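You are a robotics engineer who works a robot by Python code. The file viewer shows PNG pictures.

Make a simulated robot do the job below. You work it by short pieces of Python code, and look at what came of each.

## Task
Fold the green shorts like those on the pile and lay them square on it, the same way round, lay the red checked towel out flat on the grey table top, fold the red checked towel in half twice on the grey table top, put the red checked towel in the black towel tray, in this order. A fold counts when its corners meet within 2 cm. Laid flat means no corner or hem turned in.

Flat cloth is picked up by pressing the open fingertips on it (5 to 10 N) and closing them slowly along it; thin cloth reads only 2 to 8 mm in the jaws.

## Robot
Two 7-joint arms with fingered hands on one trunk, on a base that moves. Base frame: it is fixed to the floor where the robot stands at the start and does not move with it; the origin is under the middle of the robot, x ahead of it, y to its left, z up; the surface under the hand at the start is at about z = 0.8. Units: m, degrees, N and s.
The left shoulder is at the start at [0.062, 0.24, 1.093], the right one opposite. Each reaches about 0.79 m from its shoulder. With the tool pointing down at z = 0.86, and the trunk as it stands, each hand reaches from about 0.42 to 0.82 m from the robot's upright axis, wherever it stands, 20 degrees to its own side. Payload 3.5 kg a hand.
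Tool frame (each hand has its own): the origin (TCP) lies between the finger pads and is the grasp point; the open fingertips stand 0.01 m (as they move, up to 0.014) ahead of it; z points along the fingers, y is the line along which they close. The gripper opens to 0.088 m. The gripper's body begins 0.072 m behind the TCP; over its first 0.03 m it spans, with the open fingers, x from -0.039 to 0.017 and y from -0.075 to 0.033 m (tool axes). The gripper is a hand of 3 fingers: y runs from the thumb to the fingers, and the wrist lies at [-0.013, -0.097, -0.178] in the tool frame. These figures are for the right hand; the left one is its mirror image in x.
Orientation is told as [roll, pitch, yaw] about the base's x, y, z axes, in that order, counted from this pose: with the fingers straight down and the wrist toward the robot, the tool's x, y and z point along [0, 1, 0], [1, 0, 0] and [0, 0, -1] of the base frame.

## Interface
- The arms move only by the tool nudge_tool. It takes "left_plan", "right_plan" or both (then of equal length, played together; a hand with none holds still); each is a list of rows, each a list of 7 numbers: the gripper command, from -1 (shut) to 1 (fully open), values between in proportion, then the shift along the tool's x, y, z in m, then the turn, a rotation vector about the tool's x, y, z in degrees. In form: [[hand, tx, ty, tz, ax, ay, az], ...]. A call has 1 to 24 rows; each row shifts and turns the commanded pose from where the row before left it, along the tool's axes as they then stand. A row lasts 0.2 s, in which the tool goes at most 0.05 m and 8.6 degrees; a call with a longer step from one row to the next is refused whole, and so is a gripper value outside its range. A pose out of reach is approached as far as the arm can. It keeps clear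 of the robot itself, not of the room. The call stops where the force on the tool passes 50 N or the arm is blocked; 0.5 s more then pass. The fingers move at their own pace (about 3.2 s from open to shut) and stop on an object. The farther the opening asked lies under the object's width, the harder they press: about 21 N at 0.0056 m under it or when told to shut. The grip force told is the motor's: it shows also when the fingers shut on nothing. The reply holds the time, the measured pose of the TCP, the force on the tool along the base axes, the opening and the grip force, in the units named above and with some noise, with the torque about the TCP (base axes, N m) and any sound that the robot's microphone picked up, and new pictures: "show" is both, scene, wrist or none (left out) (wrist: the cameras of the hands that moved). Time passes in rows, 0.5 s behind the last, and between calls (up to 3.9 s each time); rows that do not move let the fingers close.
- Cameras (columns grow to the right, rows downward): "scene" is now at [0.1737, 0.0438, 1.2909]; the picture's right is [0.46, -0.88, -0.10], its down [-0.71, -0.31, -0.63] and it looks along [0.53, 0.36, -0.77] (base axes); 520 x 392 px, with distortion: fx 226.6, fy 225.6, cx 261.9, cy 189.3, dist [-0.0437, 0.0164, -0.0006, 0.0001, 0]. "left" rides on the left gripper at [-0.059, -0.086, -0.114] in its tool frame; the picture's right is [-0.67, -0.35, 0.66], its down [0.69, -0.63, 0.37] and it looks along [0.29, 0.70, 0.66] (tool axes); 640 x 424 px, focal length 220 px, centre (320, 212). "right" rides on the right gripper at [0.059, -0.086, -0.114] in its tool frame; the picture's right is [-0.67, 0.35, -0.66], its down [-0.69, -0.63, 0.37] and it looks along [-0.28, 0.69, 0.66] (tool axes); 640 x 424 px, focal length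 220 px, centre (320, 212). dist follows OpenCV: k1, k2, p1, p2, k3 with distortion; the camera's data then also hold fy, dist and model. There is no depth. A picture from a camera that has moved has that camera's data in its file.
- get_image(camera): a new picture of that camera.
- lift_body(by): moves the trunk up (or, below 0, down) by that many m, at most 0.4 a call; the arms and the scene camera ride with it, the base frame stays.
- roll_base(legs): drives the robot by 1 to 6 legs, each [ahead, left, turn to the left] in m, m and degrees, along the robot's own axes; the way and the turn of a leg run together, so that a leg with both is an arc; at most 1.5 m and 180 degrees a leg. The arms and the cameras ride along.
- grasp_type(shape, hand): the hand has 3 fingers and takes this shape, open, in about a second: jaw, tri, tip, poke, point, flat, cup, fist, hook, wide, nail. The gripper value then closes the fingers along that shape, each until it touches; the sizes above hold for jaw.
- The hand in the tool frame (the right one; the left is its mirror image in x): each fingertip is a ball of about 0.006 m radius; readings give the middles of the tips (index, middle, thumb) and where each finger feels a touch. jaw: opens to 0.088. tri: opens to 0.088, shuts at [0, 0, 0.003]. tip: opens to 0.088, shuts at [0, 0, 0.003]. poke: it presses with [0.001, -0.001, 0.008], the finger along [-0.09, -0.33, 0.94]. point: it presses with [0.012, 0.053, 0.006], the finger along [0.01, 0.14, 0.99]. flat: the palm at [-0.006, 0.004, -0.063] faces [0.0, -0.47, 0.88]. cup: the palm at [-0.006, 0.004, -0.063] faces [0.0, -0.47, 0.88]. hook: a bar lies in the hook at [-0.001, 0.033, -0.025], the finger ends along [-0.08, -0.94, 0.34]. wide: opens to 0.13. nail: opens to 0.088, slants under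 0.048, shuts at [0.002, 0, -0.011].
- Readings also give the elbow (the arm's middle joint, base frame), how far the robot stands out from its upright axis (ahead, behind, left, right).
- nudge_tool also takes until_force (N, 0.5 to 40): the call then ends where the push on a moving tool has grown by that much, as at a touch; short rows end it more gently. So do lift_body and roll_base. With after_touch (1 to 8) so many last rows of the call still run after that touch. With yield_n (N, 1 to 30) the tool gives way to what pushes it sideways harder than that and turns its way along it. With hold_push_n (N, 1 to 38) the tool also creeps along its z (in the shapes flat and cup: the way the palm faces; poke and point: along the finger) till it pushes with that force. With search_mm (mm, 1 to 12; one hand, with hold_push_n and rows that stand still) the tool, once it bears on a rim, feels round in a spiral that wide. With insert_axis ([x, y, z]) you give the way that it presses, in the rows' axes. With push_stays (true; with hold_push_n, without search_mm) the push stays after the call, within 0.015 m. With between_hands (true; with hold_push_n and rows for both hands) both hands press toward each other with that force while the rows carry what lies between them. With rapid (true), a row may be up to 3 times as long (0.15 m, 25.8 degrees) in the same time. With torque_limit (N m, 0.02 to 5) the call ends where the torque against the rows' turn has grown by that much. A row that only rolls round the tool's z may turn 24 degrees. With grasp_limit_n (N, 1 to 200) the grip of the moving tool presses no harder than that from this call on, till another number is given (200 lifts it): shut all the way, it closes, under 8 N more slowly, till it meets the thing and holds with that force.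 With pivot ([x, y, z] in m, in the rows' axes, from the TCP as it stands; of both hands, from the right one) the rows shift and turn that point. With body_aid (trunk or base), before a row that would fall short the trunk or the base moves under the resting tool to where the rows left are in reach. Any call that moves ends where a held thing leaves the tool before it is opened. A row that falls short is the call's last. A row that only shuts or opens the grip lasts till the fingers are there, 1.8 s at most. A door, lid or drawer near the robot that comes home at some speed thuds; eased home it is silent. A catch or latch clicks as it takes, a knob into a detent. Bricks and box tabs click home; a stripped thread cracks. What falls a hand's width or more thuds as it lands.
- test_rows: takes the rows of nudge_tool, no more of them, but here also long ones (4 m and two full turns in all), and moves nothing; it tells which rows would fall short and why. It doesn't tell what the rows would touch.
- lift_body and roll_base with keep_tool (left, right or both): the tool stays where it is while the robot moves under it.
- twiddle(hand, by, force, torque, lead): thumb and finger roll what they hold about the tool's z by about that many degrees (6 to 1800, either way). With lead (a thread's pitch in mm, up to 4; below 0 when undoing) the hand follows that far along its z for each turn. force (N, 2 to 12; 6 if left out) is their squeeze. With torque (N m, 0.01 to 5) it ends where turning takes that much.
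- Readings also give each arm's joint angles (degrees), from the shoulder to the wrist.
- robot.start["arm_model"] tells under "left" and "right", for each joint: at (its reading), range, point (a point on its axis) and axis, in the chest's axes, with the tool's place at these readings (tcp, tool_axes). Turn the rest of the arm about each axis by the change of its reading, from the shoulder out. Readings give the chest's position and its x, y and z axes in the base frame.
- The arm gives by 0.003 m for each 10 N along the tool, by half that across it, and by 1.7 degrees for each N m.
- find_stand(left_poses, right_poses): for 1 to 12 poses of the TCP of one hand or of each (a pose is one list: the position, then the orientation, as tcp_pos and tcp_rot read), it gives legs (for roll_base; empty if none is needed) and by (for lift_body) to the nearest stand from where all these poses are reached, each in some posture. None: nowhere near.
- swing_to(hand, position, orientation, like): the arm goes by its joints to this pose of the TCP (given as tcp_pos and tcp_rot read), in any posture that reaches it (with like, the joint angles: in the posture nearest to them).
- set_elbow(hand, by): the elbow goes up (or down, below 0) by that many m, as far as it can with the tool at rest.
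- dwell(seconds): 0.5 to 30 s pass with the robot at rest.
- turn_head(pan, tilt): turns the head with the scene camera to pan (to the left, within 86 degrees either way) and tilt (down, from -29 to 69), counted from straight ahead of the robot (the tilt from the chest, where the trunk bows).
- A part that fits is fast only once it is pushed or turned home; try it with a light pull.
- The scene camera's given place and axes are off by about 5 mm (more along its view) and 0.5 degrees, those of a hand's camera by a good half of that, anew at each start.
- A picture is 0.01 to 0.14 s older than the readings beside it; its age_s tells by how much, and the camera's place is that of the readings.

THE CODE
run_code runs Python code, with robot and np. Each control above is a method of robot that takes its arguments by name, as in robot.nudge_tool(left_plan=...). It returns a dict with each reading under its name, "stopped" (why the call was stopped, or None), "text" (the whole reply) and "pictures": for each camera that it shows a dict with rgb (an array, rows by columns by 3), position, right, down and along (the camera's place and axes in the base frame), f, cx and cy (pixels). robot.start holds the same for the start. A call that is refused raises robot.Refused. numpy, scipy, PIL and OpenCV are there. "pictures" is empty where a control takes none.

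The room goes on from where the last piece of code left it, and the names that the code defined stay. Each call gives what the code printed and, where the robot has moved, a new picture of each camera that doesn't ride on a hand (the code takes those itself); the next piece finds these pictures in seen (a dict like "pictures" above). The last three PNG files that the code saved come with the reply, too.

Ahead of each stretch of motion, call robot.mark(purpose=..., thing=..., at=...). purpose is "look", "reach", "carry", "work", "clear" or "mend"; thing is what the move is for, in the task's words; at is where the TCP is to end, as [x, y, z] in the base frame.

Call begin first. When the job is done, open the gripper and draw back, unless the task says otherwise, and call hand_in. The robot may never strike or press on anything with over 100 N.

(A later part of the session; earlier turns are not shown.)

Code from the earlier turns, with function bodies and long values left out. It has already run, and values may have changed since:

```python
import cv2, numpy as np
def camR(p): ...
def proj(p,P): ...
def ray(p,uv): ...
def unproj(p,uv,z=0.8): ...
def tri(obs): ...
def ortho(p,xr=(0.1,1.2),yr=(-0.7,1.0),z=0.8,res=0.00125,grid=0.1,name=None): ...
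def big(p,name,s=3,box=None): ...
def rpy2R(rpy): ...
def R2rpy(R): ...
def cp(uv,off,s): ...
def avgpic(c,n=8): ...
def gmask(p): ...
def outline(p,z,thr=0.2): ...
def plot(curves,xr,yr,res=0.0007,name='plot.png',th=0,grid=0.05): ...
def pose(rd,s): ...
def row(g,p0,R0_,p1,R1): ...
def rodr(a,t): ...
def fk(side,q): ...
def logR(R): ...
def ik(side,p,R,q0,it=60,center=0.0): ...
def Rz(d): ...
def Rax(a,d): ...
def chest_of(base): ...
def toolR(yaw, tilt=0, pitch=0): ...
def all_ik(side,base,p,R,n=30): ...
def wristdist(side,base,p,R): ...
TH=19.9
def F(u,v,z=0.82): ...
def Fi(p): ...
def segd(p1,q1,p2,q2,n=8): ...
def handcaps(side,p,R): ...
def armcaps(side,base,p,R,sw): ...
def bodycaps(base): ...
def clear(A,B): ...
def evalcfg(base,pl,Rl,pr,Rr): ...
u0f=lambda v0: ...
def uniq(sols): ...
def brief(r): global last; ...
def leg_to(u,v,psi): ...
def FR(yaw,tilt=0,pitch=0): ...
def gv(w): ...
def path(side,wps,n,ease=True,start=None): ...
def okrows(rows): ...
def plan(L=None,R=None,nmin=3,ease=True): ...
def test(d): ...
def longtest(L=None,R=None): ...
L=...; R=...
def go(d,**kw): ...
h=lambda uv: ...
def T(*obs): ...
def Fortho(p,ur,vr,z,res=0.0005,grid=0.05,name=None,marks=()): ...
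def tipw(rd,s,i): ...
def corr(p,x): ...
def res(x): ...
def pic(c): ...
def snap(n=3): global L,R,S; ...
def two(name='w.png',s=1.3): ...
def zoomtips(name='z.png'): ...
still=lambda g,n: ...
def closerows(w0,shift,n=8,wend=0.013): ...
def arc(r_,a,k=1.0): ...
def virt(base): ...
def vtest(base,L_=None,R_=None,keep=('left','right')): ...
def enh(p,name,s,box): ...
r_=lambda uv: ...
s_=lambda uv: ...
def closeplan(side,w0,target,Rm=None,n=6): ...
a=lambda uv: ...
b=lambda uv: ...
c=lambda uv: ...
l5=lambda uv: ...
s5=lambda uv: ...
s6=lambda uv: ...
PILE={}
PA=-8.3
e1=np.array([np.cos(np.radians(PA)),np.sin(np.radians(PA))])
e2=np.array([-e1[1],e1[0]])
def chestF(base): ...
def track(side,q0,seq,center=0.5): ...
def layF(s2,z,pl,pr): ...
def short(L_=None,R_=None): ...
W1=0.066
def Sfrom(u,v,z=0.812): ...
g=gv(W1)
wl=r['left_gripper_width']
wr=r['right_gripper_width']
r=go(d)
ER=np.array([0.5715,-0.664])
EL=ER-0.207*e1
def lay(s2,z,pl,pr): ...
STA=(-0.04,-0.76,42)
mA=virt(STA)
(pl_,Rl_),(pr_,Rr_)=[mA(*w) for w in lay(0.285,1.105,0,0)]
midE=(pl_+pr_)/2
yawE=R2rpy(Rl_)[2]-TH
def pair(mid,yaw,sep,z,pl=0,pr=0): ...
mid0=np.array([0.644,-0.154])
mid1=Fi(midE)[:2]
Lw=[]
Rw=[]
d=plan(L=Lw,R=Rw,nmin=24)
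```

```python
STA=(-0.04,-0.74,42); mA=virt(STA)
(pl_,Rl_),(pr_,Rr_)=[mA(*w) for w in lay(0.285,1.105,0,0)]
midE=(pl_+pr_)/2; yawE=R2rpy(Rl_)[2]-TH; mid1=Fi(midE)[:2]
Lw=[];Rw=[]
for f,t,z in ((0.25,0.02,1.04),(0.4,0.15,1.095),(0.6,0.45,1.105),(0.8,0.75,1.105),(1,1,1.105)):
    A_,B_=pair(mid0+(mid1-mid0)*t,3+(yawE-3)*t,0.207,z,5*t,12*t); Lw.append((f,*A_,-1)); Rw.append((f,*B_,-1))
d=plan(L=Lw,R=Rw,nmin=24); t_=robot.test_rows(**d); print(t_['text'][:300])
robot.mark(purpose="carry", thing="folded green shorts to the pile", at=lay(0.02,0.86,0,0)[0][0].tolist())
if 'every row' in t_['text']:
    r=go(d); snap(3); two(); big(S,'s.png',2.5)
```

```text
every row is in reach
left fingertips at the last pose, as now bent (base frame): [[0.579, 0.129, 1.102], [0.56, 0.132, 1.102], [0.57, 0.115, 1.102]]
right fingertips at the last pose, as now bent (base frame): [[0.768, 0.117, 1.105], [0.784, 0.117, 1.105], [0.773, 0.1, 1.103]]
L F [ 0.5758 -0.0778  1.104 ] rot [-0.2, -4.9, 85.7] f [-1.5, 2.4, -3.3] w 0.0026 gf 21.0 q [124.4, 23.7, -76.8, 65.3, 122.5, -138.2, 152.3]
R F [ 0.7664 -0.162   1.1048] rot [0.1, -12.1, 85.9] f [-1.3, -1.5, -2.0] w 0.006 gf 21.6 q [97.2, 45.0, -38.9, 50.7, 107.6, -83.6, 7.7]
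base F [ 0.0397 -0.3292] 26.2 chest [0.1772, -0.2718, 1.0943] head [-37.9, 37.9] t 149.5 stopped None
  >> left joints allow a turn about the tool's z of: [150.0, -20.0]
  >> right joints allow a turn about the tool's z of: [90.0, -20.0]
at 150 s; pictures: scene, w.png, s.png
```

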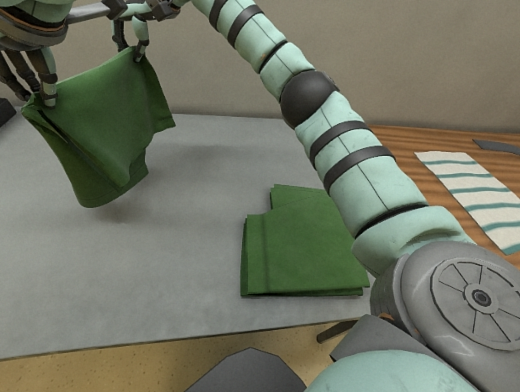

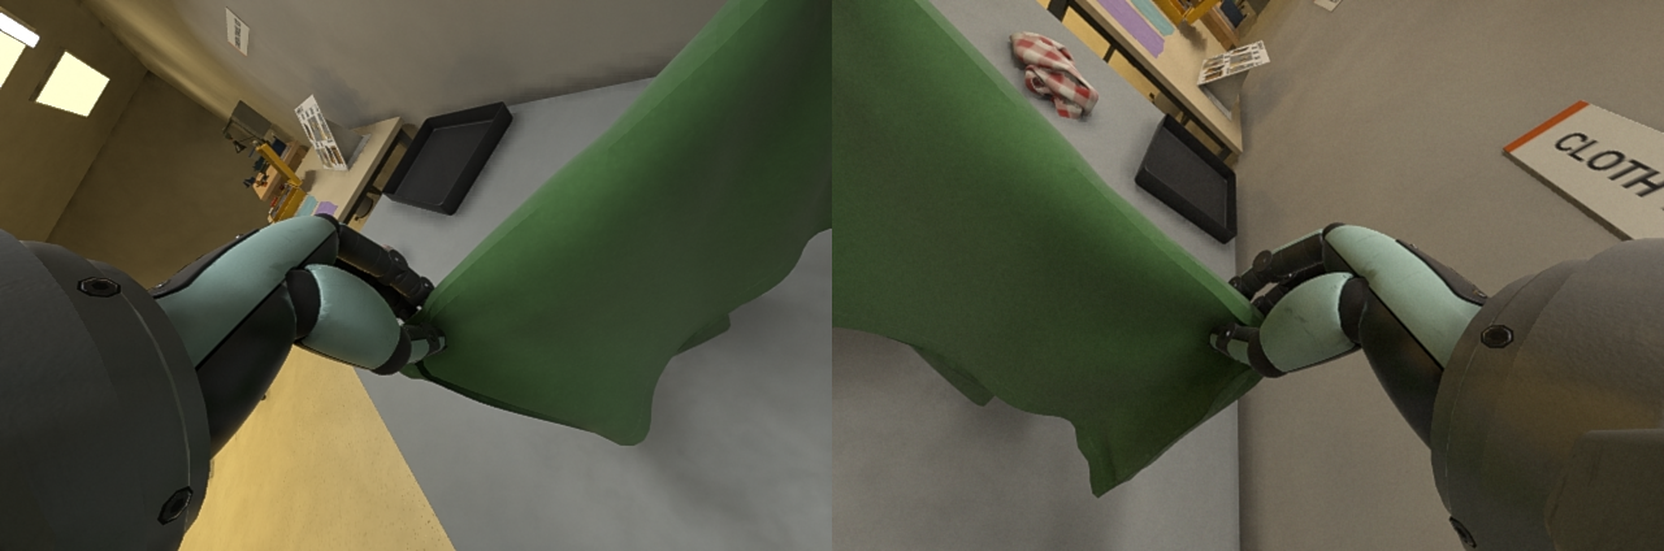

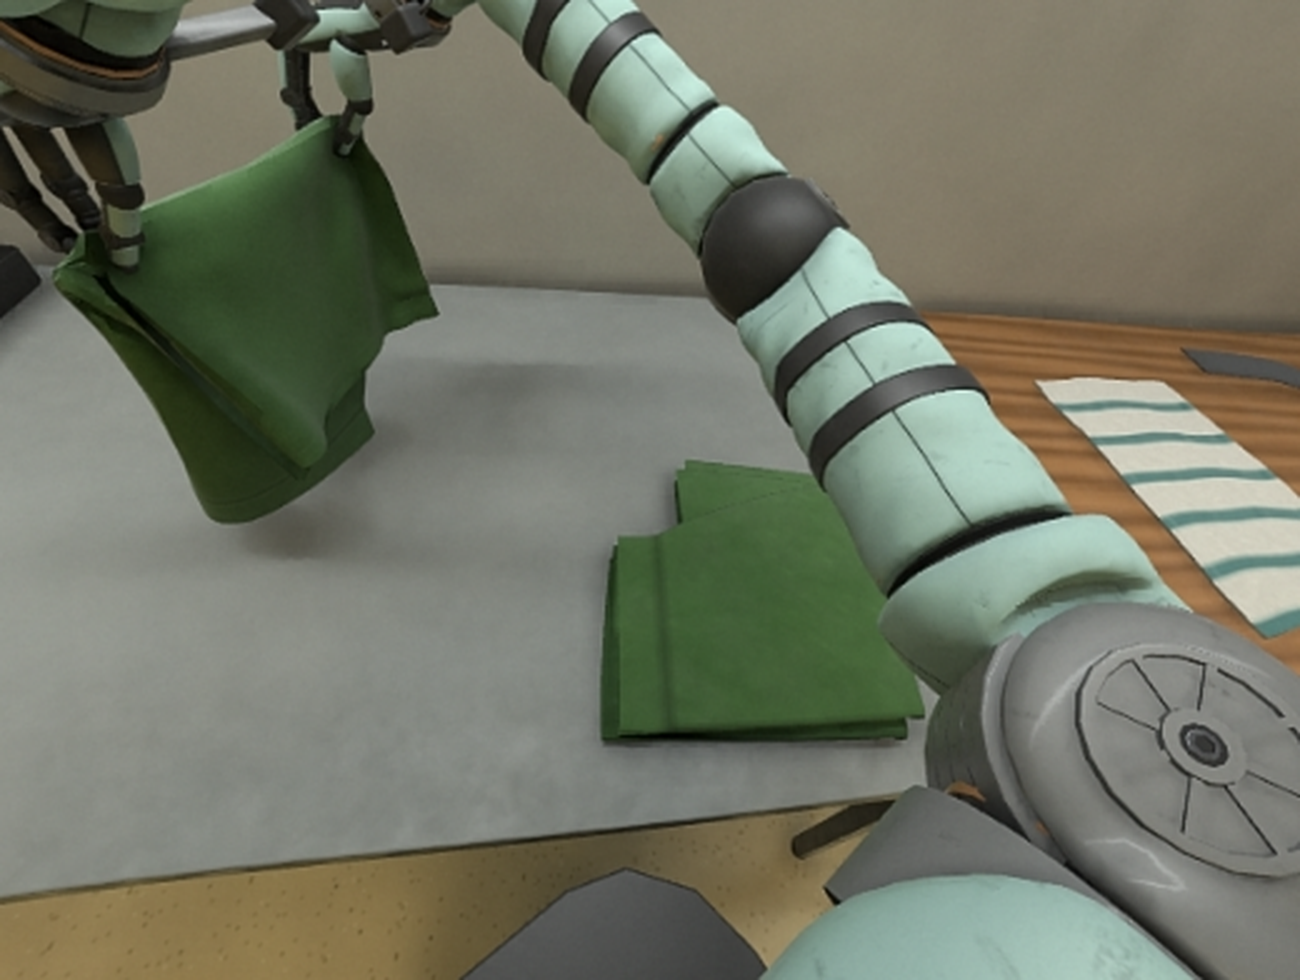

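```python
Sh0,Lh0,Rh0=S,L,R
r=robot.roll_base(legs=[leg_to(*STA)]); brief(r)
snap(3); two(); big(S,'s.png',2.5)
```

```text
L F [ 0.4147 -0.3461  1.104 ] rot [-0.2, -5.0, 101.8] f [-3.0, 2.5, -0.3] w 0.0024 gf 20.4 q [124.3, 23.7, -76.8, 65.2, 122.5, -138.2, 152.2]
R F [ 0.6211 -0.3742  1.1046] rot [0.1, -12.1, 102.0] f [-0.9, -0.8, -1.8] w 0.0056 gf 21.3 q [97.2, 45.0, -38.9, 50.7, 107.5, -83.5, 7.7]
base F [-0.0278 -0.7352] 42.3 chest [0.2418, -0.672, 1.0943] head [-37.9, 37.9] t 155.0 stopped None
at 155 s; pictures: scene, w.png, s.png
```

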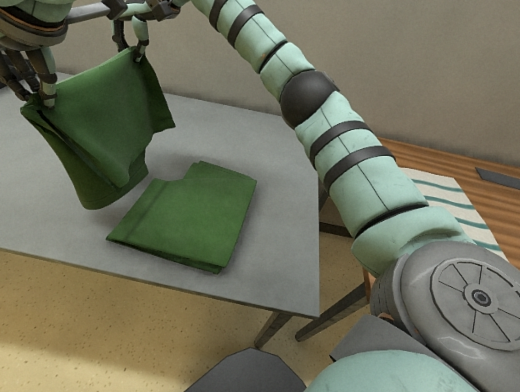

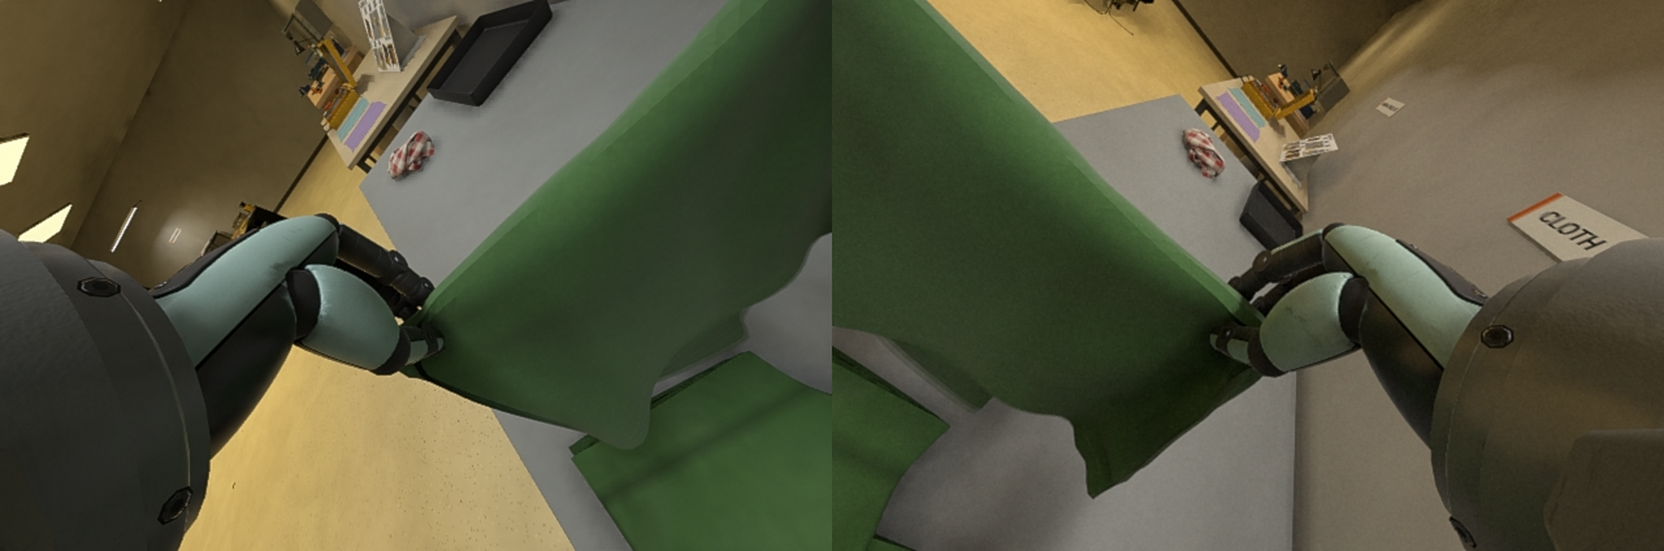

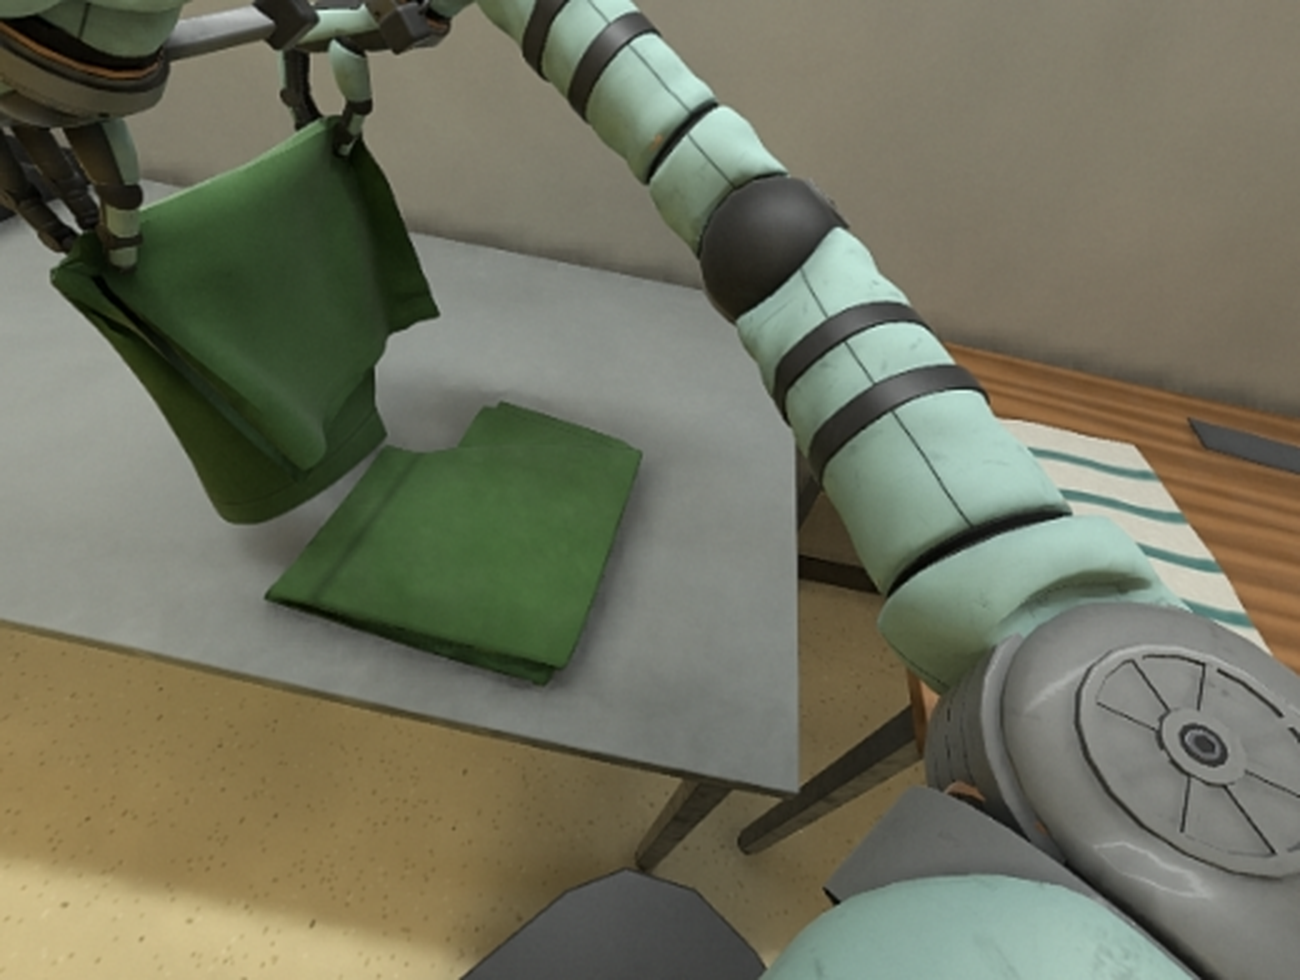

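```python
s25=lambda uv:(S,cp(uv,(0,0),2.5)); l13=lambda uv:(L,cp(uv,(0,0),1.3)); r13=lambda uv:(R,cp((uv[0]-832,uv[1]),(0,0),1.3))
for n,uv,z in (('waist_near',(266,597),0.827),('waist_far',(386,446),0.8244),('fold_near',(566,666),0.831),('fold_far',(641,451),0.829),('hem_top',(483,408),0.82)):
    print(n,Fi(unproj(S,[s25(uv)[1]],z)[0]).round(4),PILE[n])
print('pile waist far',T(s25((386,446)),l13((750,351)),r13((951,425))))
print('feet',[Fi(unproj(S,[s25(uv)[1]],0)[0]).round(3) for uv in ((645,866),(745,850))],'table corner',Fi(unproj(S,[s25((798,795))[1]],0.8)[0]).round(3))
print('hem outer',T(s25((440,315)),r13((1096,498))))
print('waist outer',T(s25((387,437)),r13((977,411)),l13((748,338))))
print('hem inner',T(s25((312,466)),l13((632,448))))
enh(S,'s.png',7,(10,30,200,220)); enh(L,'l.png',3.5,(280,120,640,424)); enh(R,'r.png',3.5,(0,200,360,424))
```

```text
waist_near [ 0.3469 -0.3671  0.827 ] [ 0.3516 -0.3652  0.8268]
waist_far [ 0.5411 -0.3913  0.8244] [ 0.5435 -0.393   0.8244]
fold_near [ 0.3257 -0.632   0.831 ] [ 0.3243 -0.6268  0.8311]
fold_far [ 0.5909 -0.6665  0.829 ] [ 0.5957 -0.6684  0.8264]
hem_top [ 0.6291 -0.4714  0.82  ] [ 0.6326 -0.4741  0.8197]
pile waist far (array([ 0.5448, -0.3925,  0.8223]), [0.003, 0.0032, 0.0001])
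feet [array([ 0.297, -0.803,  0.   ]), array([ 0.345, -1.   ,  0.   ])] table corner [ 0.258 -0.836  0.8  ]
hem outer (array([ 0.6561, -0.4255,  0.9239]), [0.0008, 0.0008])
waist outer (array([ 0.5545, -0.384 ,  0.8252]), [0.003, 0.0069, 0.0041])
hem inner (array([ 0.4209, -0.4051,  0.9251]), [0.003, 0.003])
at 155 s; pictures: s.png, l.png, r.png
```

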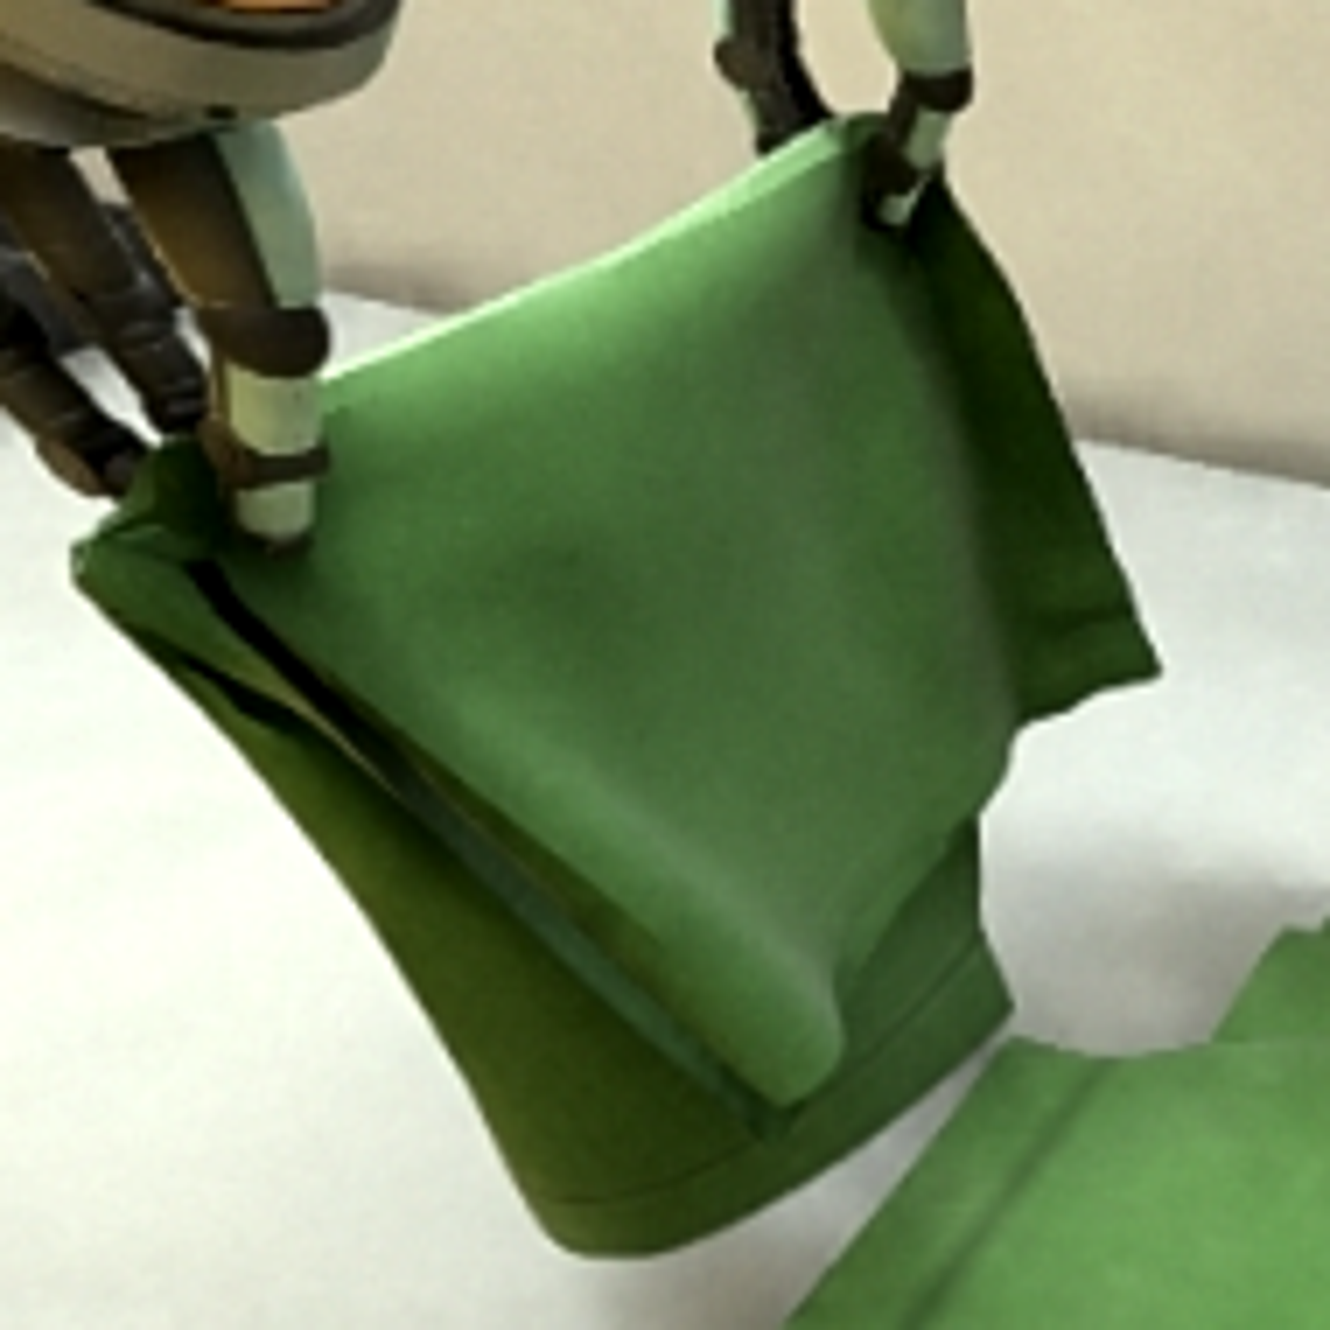

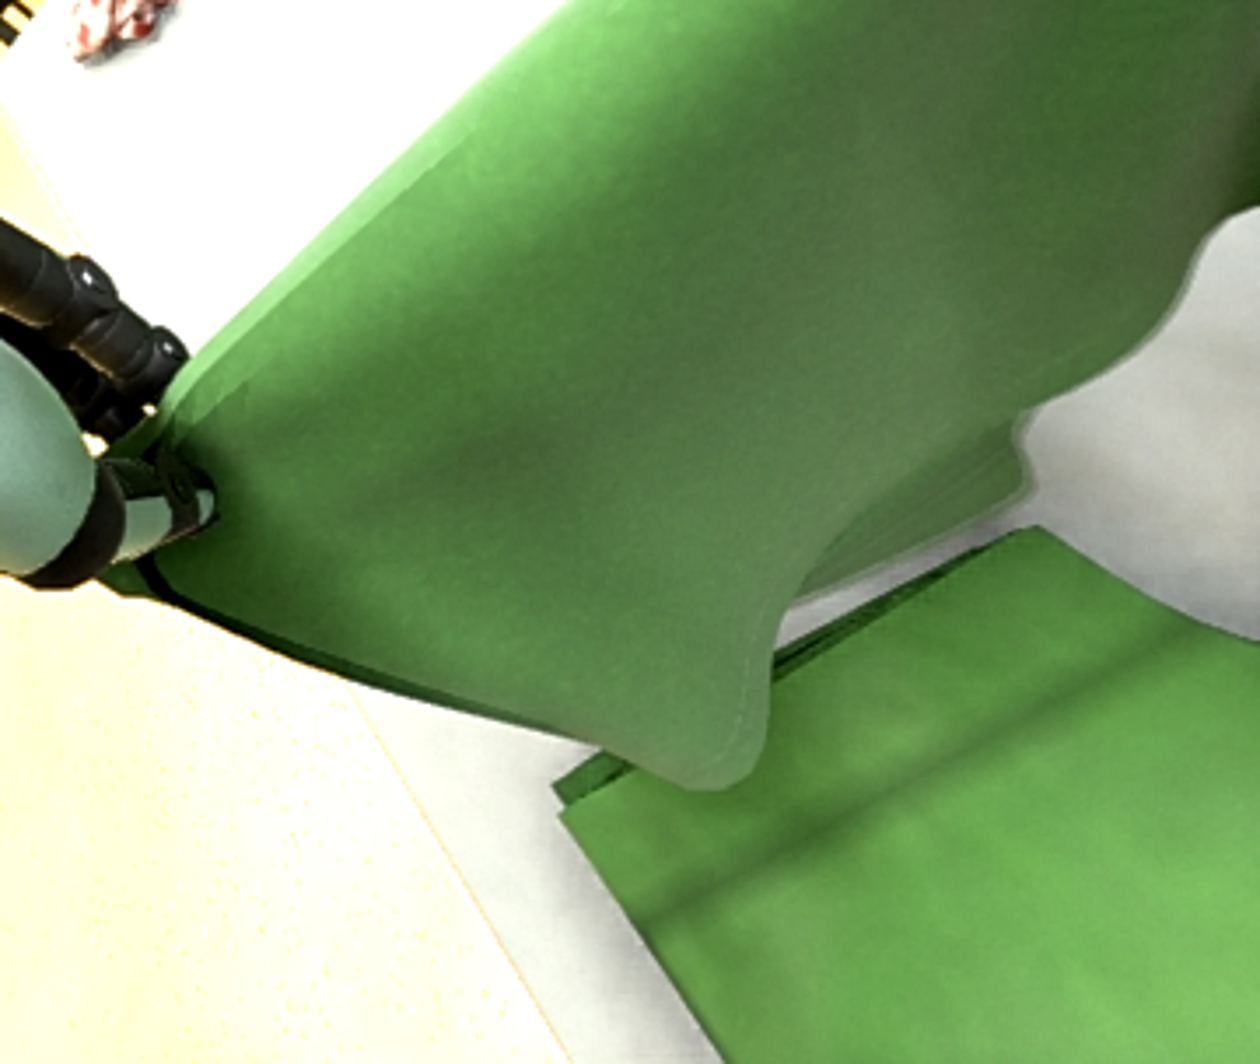

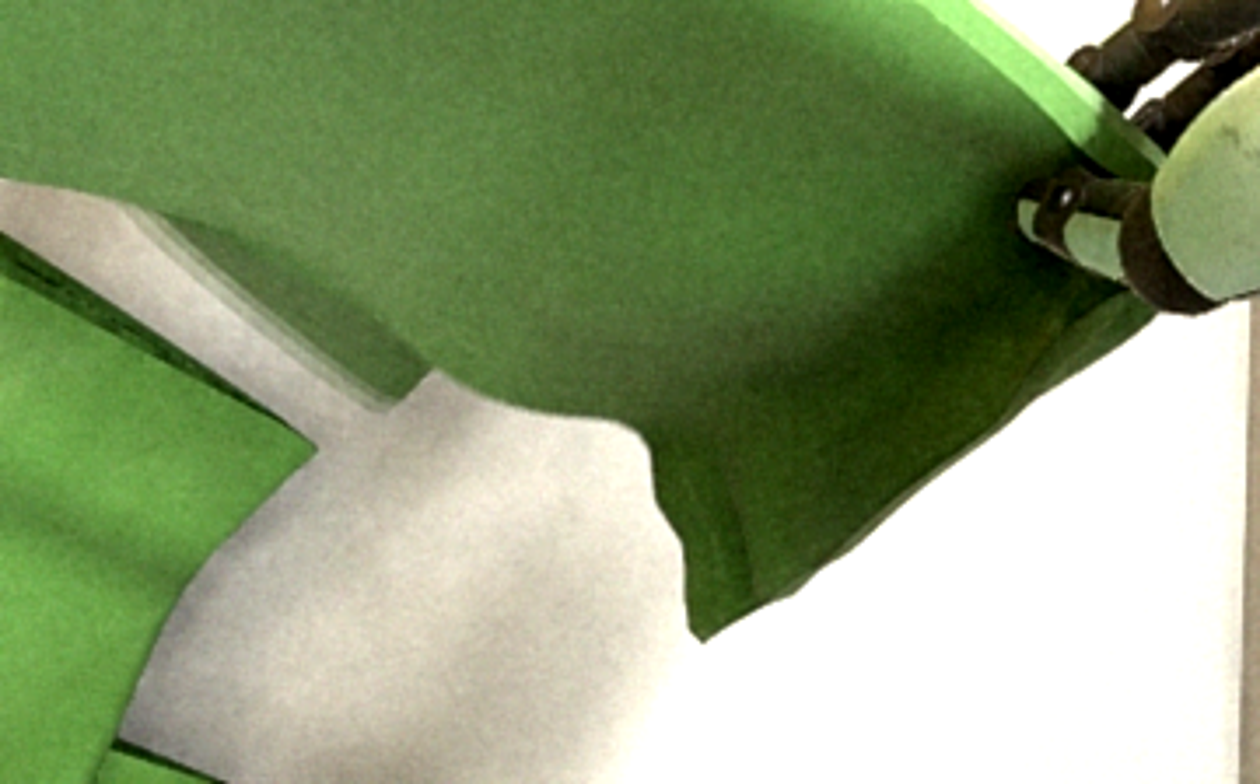

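```python
snap(3)
big(S,'s.png',2)
two()
```

```text
at 158 s; pictures: s.png, w.png
```

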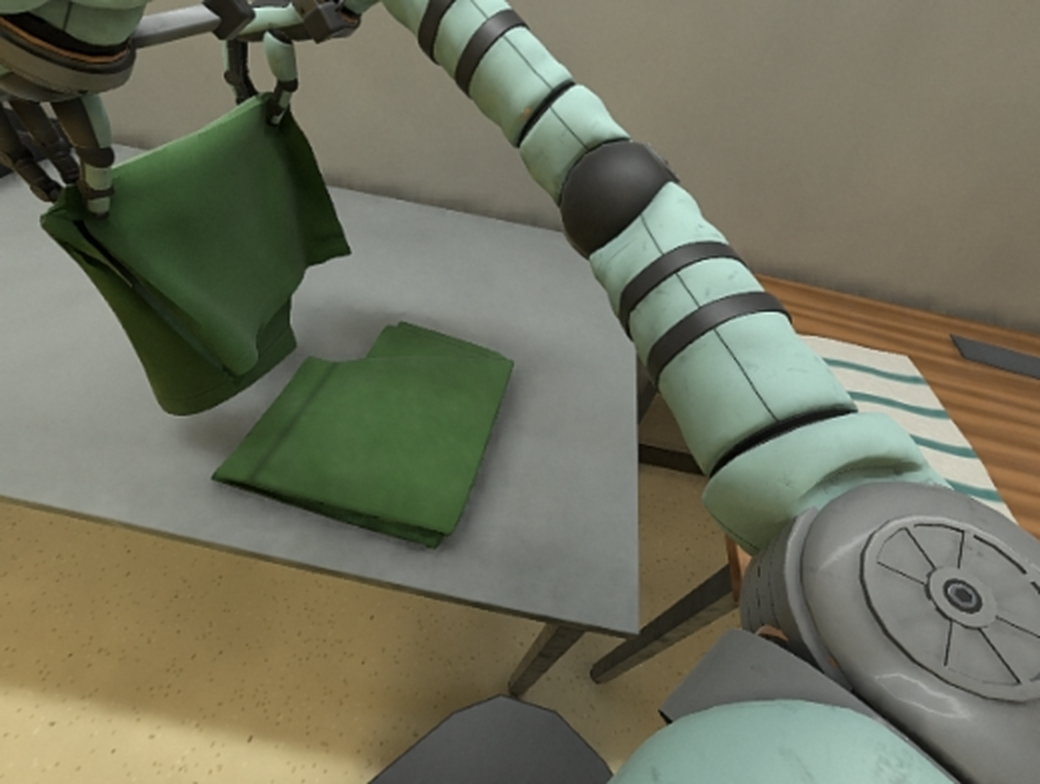

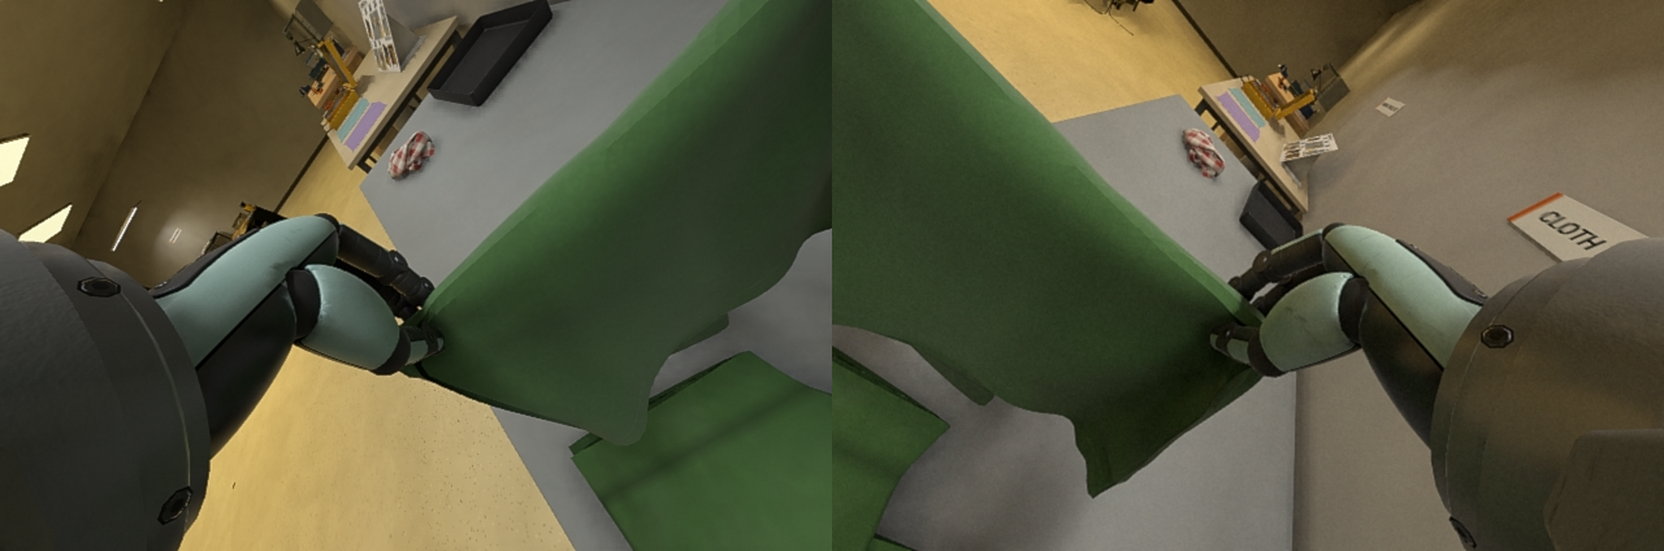

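```python
for pl,pr in [(15,25),(20,30),(20,35)]:
    W=[lay(0.375,1.105,pl,pr),lay(0.32,1.065,pl,pr),lay(0.265,1.01,pl,pr),lay(0.20,1.0,pl,pr),lay(0.16,0.97,pl,pr)]
    longtest(L=[w[0] for w in W],R=[w[1] for w in W])
print(Fi(lay(0.29,1.105,0,0)[0][0]),Fi(lay(0.29,1.105,0,0)[1][0]))
print(PILE)
```

```text
5 rows: ["left hand would fall short: row 5 (row 5: the arm would meet the robot's body; short by 0.038 m and 0.0 degrees; another posture of the arm reaches the last pose; with body_aid the robot looks for a place from which the rows are in reach)"]
5 rows: ["left hand would fall short: row 4, 5 (row 4: the arm would meet the robot's body; short by 0.01 m and 0.0 degrees; another posture of the arm reaches the last pose; with body_aid the robot looks for a place from which the rows are in reach)"]
5 rows: ["left hand would fall short: row 4, 5 (row 4: the arm would meet the robot's body; short by 0.01 m and 0.0 degrees; another posture of the arm reaches the last pose; with body_aid the robot looks for a place from which the rows are in reach)"]
[ 0.4085 -0.3472  1.105 ] [ 0.6134 -0.377   1.105 ]
{'waist_far': array([ 0.5435, -0.393 ,  0.8244]), 'waist_near': array([ 0.3516, -0.3652,  0.8268]), 'fold_near': array([ 0.3243, -0.6268,  0.8311]), 'hem_top': array([ 0.6326, -0.4741,  0.8197]), 'hem_2': array([ 0.6494, -0.4892,  0.8181]), 'hem_3': array([ 0.6358, -0.4806,  0.7971]), 'waist_2': array([ 0.5443, -0.3894,  0.8071]), 'waist_3': array([ 0.5345, -0.3871,  0.7956]), 'waist_near3': array([ 0.3549, -0.3519,  0.8062]), 'fold_near3': array([ 0.313 , -0.6108,  0.816 ]), 'fold_far': array([ 0.5957, -0.6684,  0.8264])}
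at 158 s; pictures: scene
```

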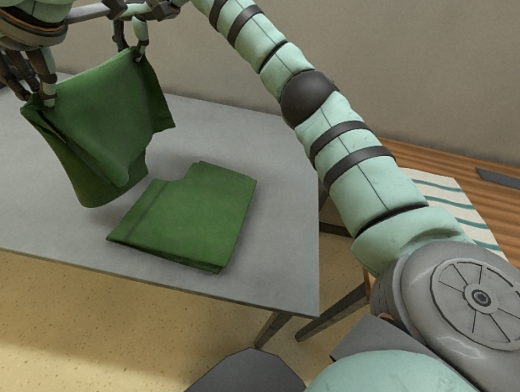

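```python
a,b=lay(0.37,1.105,15,28)
robot.mark(purpose="carry",thing="folded green shorts to the pile",at=[float(x) for x in lay(0.02,0.86,15,30)[1][0]])
d=plan(L=[(1,*a,-1)],R=[(1,*b,-1)],nmin=8)
test(d)
r=go(d)
snap(3); big(S,'s.png',2); two()
```

```text
8 rows: ['every row is in reach']
L F [ 0.4199 -0.2675  1.1049] rot [0.0, -14.7, 101.6] f [0.4, 0.2, -1.5] w 0.0022 gf 21.1 q [121.6, 27.3, -80.0, 64.0, 105.3, -129.5, 140.2]
R F [ 0.624  -0.2985  1.1056] rot [-0.3, -27.9, 101.8] f [0.3, -0.2, -2.2] w 0.0052 gf 21.2 q [95.7, 36.6, -34.5, 43.0, 99.3, -61.4, -6.4]
base F [-0.0279 -0.7351] 42.3 chest [0.2416, -0.6713, 1.0941] head [-37.9, 37.9] t 160.8 stopped None
  >> left joints allow a turn about the tool's z of: [130.0, -30.0]
  >> right joints allow a turn about the tool's z of: [90.0, -10.0]
at 161 s; pictures: scene, s.png, w.png
```

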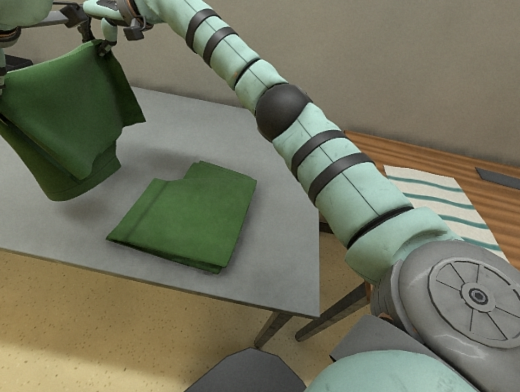

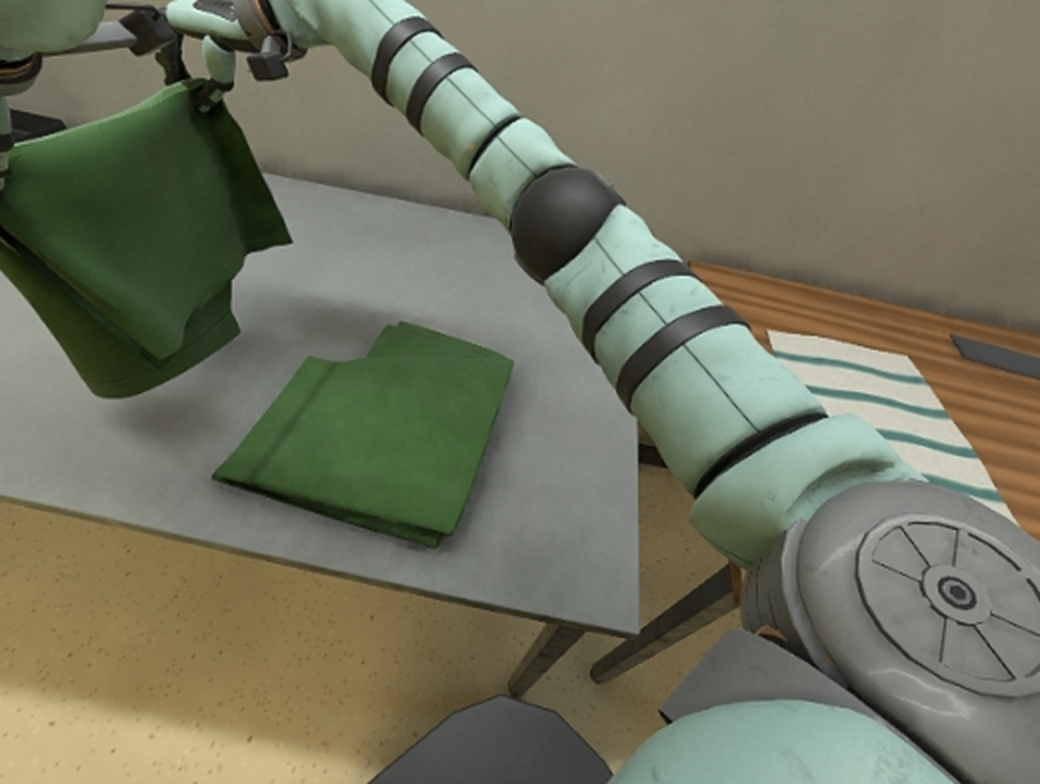

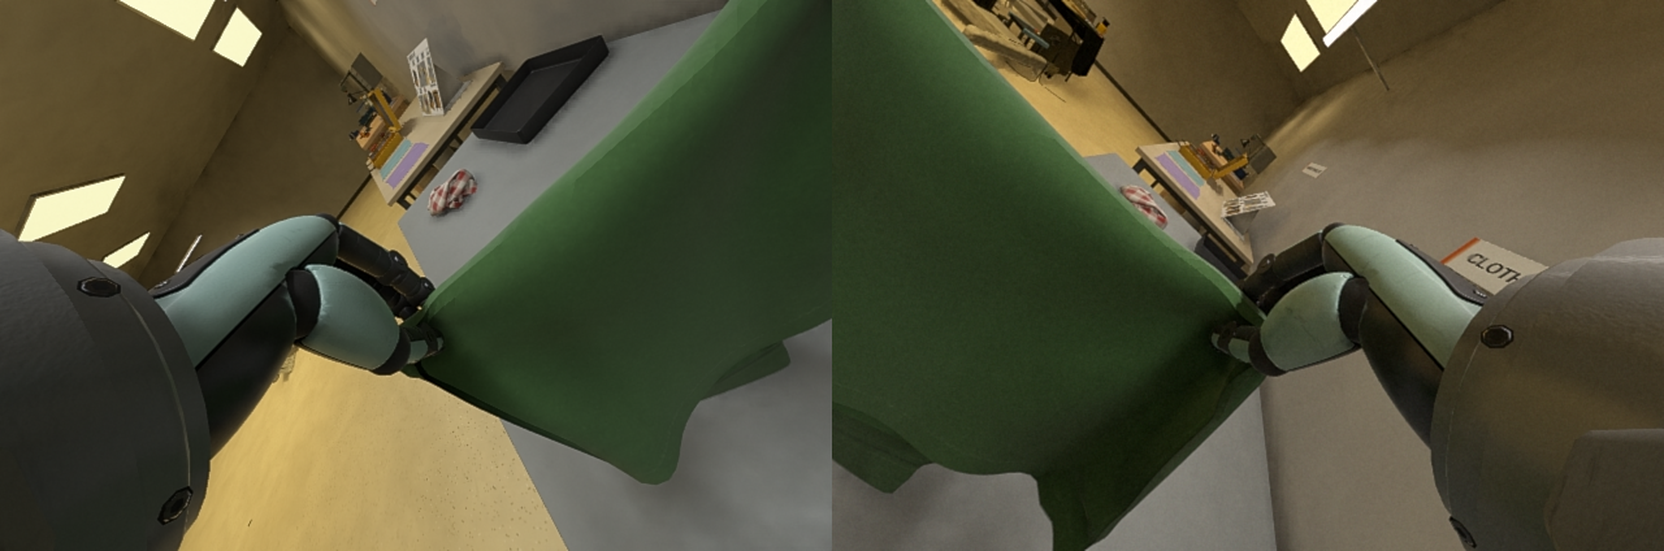

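```python
w13=lambda x,y:((x-(832 if x>832 else 0)+0.5)/1.3-0.5,(y+0.5)/1.3-0.5)
def s2of(p): return float((np.array(p[:2])-ER)@e2), float((np.array(p[:2])-ER)@e1)
X,e=T((S,h((241,332))),(L,w13(790,362)),(R,w13(892,492))); print('waist outer',X,e,s2of(X))
X,e=T((S,h((168,358))),(L,w13(668,480))); print('hem inner',X,e,s2of(X))
X,e=T((S,h((291,242))),(R,w13(1058,560))); print('hem outer',X,e,s2of(X))
for k,v in PILE.items(): print(k,np.round(s2of(v),3),v[2])
```

```text
waist outer [ 0.5598 -0.293   0.8326] [0.0018, 0.0018, 0.0011] (0.36542510019287633, -0.06513360230346806)
hem inner [ 0.4297 -0.3169  0.9182] [0.0065, 0.0065] (0.3229946920839013, -0.19042079425741765)
hem outer [ 0.6526 -0.341   0.9258] [0.0011, 0.0011] (0.33132411777045606, 0.03362348857017903)
waist_far [ 0.264 -0.067] 0.8244
waist_near [ 0.264 -0.261] 0.8268
fold_near [ 0.001 -0.25 ] 0.8311
hem_top [0.197 0.033] 0.8197
hem_2 [0.184 0.052] 0.8181
hem_3 [0.191 0.037] 0.7971
waist_2 [ 0.268 -0.067] 0.8071
waist_3 [ 0.269 -0.077] 0.7956
waist_near3 [ 0.278 -0.259] 0.8062
fold_near3 [ 0.015 -0.263] 0.816
fold_far [-0.001  0.025] 0.8264
at 161 s; pictures: none, as the robot has not moved
```

```python
W=[(0.2,0.348,1.074,15,28),(0.42,0.305,1.046,14,28),(0.65,0.262,1.019,13,28),(1,0.20,1.0,12,28)]
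d=plan(L=[(w[0],*lay(*w[1:])[0],-1) for w in W],R=[(w[0],*lay(*w[1:])[1],-1) for w in W],nmin=14)
t=robot.test_rows(**d); print(t['text'][:400])
if 'every row' in t['text']:
    r=go(d)
    snap(3); big(S,'s.png',2); two()
```

```text
every row is in reach
left fingertips at the last pose, as now bent (base frame): [[0.526, -0.267, 0.998], [0.511, -0.267, 0.997], [0.518, -0.282, 0.996]]
right fingertips at the last pose, as now bent (base frame): [[0.714, -0.227, 1.0], [0.729, -0.224, 1.0], [0.72, -0.24, 0.994]]
L F [ 0.3953 -0.436   0.9989] rot [0.0, -12.3, 101.6] f [-0.9, 2.0, -0.7] w 0.0022 gf 21.1 q [133.6, 14.5, -100.3, 81.8, 126.1, -119.8, 168.7]
R F [ 0.5999 -0.466   0.9992] rot [0.3, -27.9, 101.3] f [-0.9, -1.1, -2.4] w 0.0052 gf 21.2 q [59.1, 65.1, -28.3, 93.9, 97.8, -50.2, 5.7]
base F [-0.0279 -0.7351] 42.3 chest [0.2421, -0.6728, 1.0943] head [-37.9, 37.9] t 166.9 stopped None
  >> left joints allow a turn about the tool's z of: [200.0, 0.0]
  >> right joints allow a turn about the tool's z of: [110.0, -240.0]
at 167 s; pictures: scene, s.png, w.png
```

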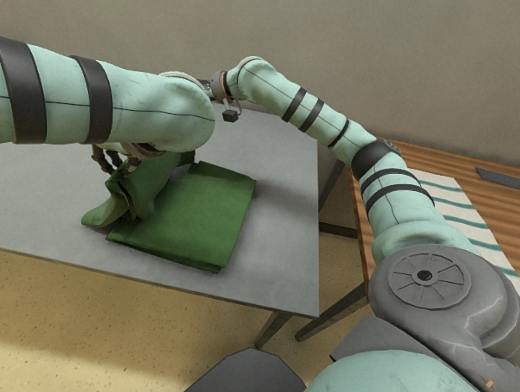

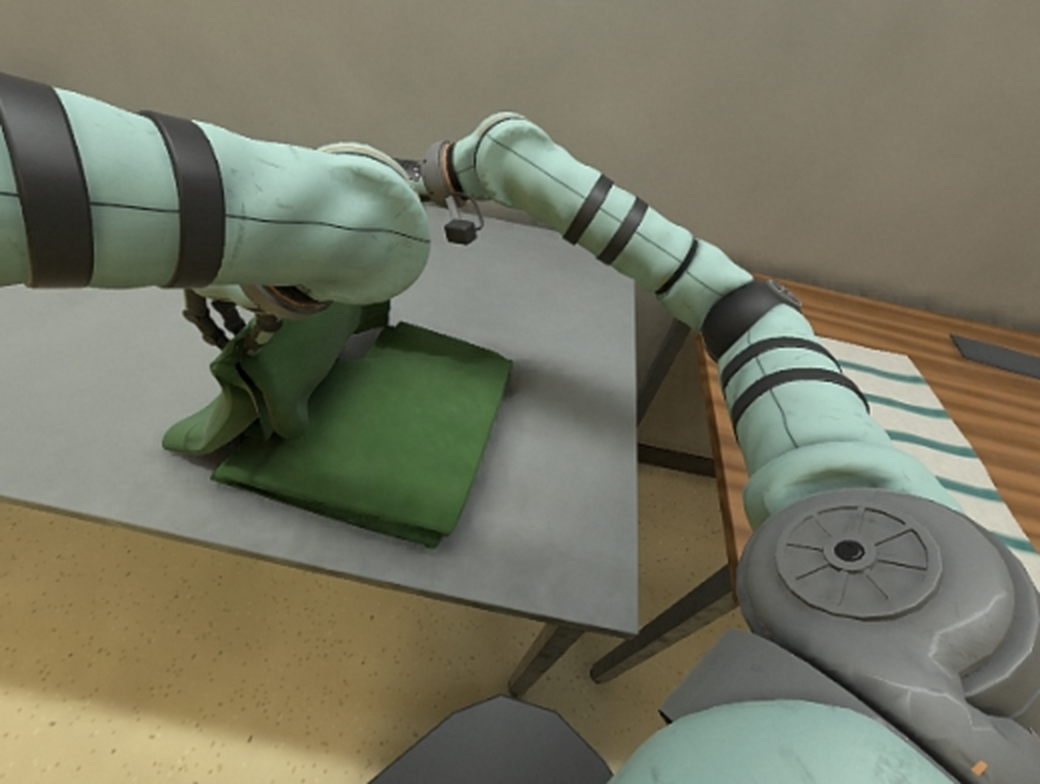

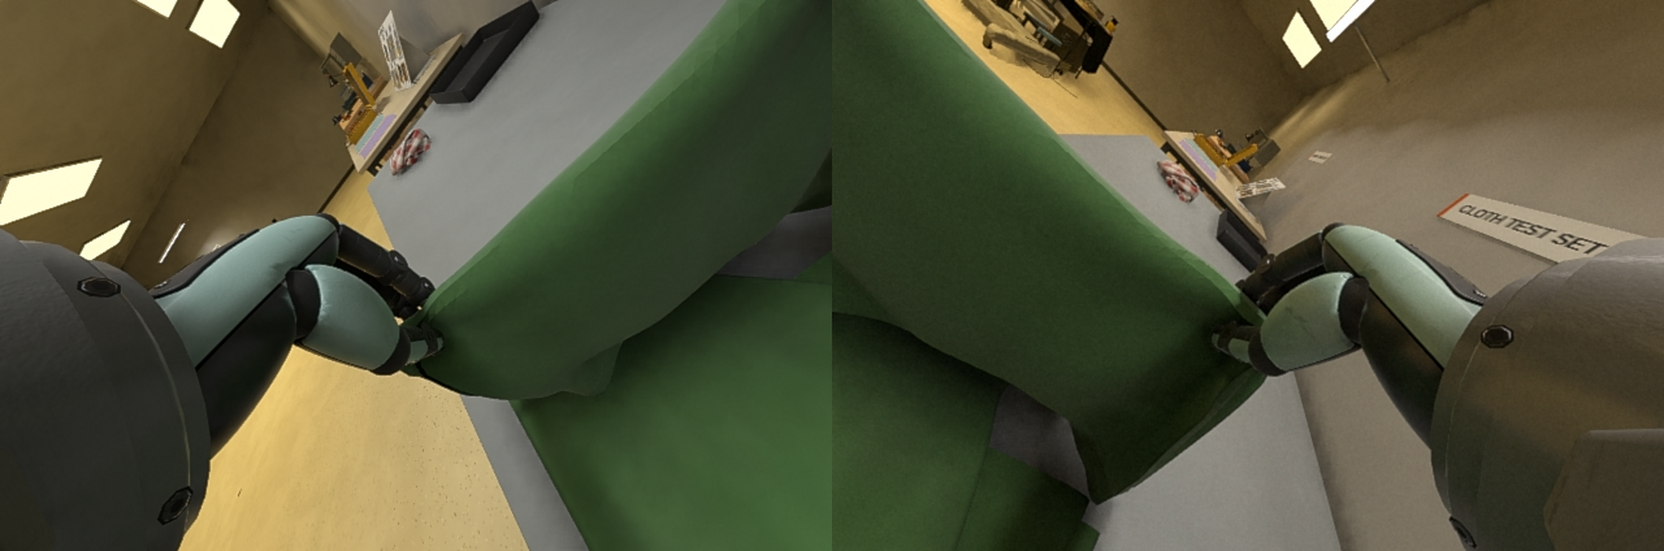

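```python
Sx=avgpic('scene',8)
enh(Sx,'a.png',8,(70,140,210,260))
enh(R,'b.png',3,(0,200,340,424))
enh(L,'c.png',3,(300,150,640,424))
```

```text
at 167 s; pictures: a.png, b.png, c.png
```

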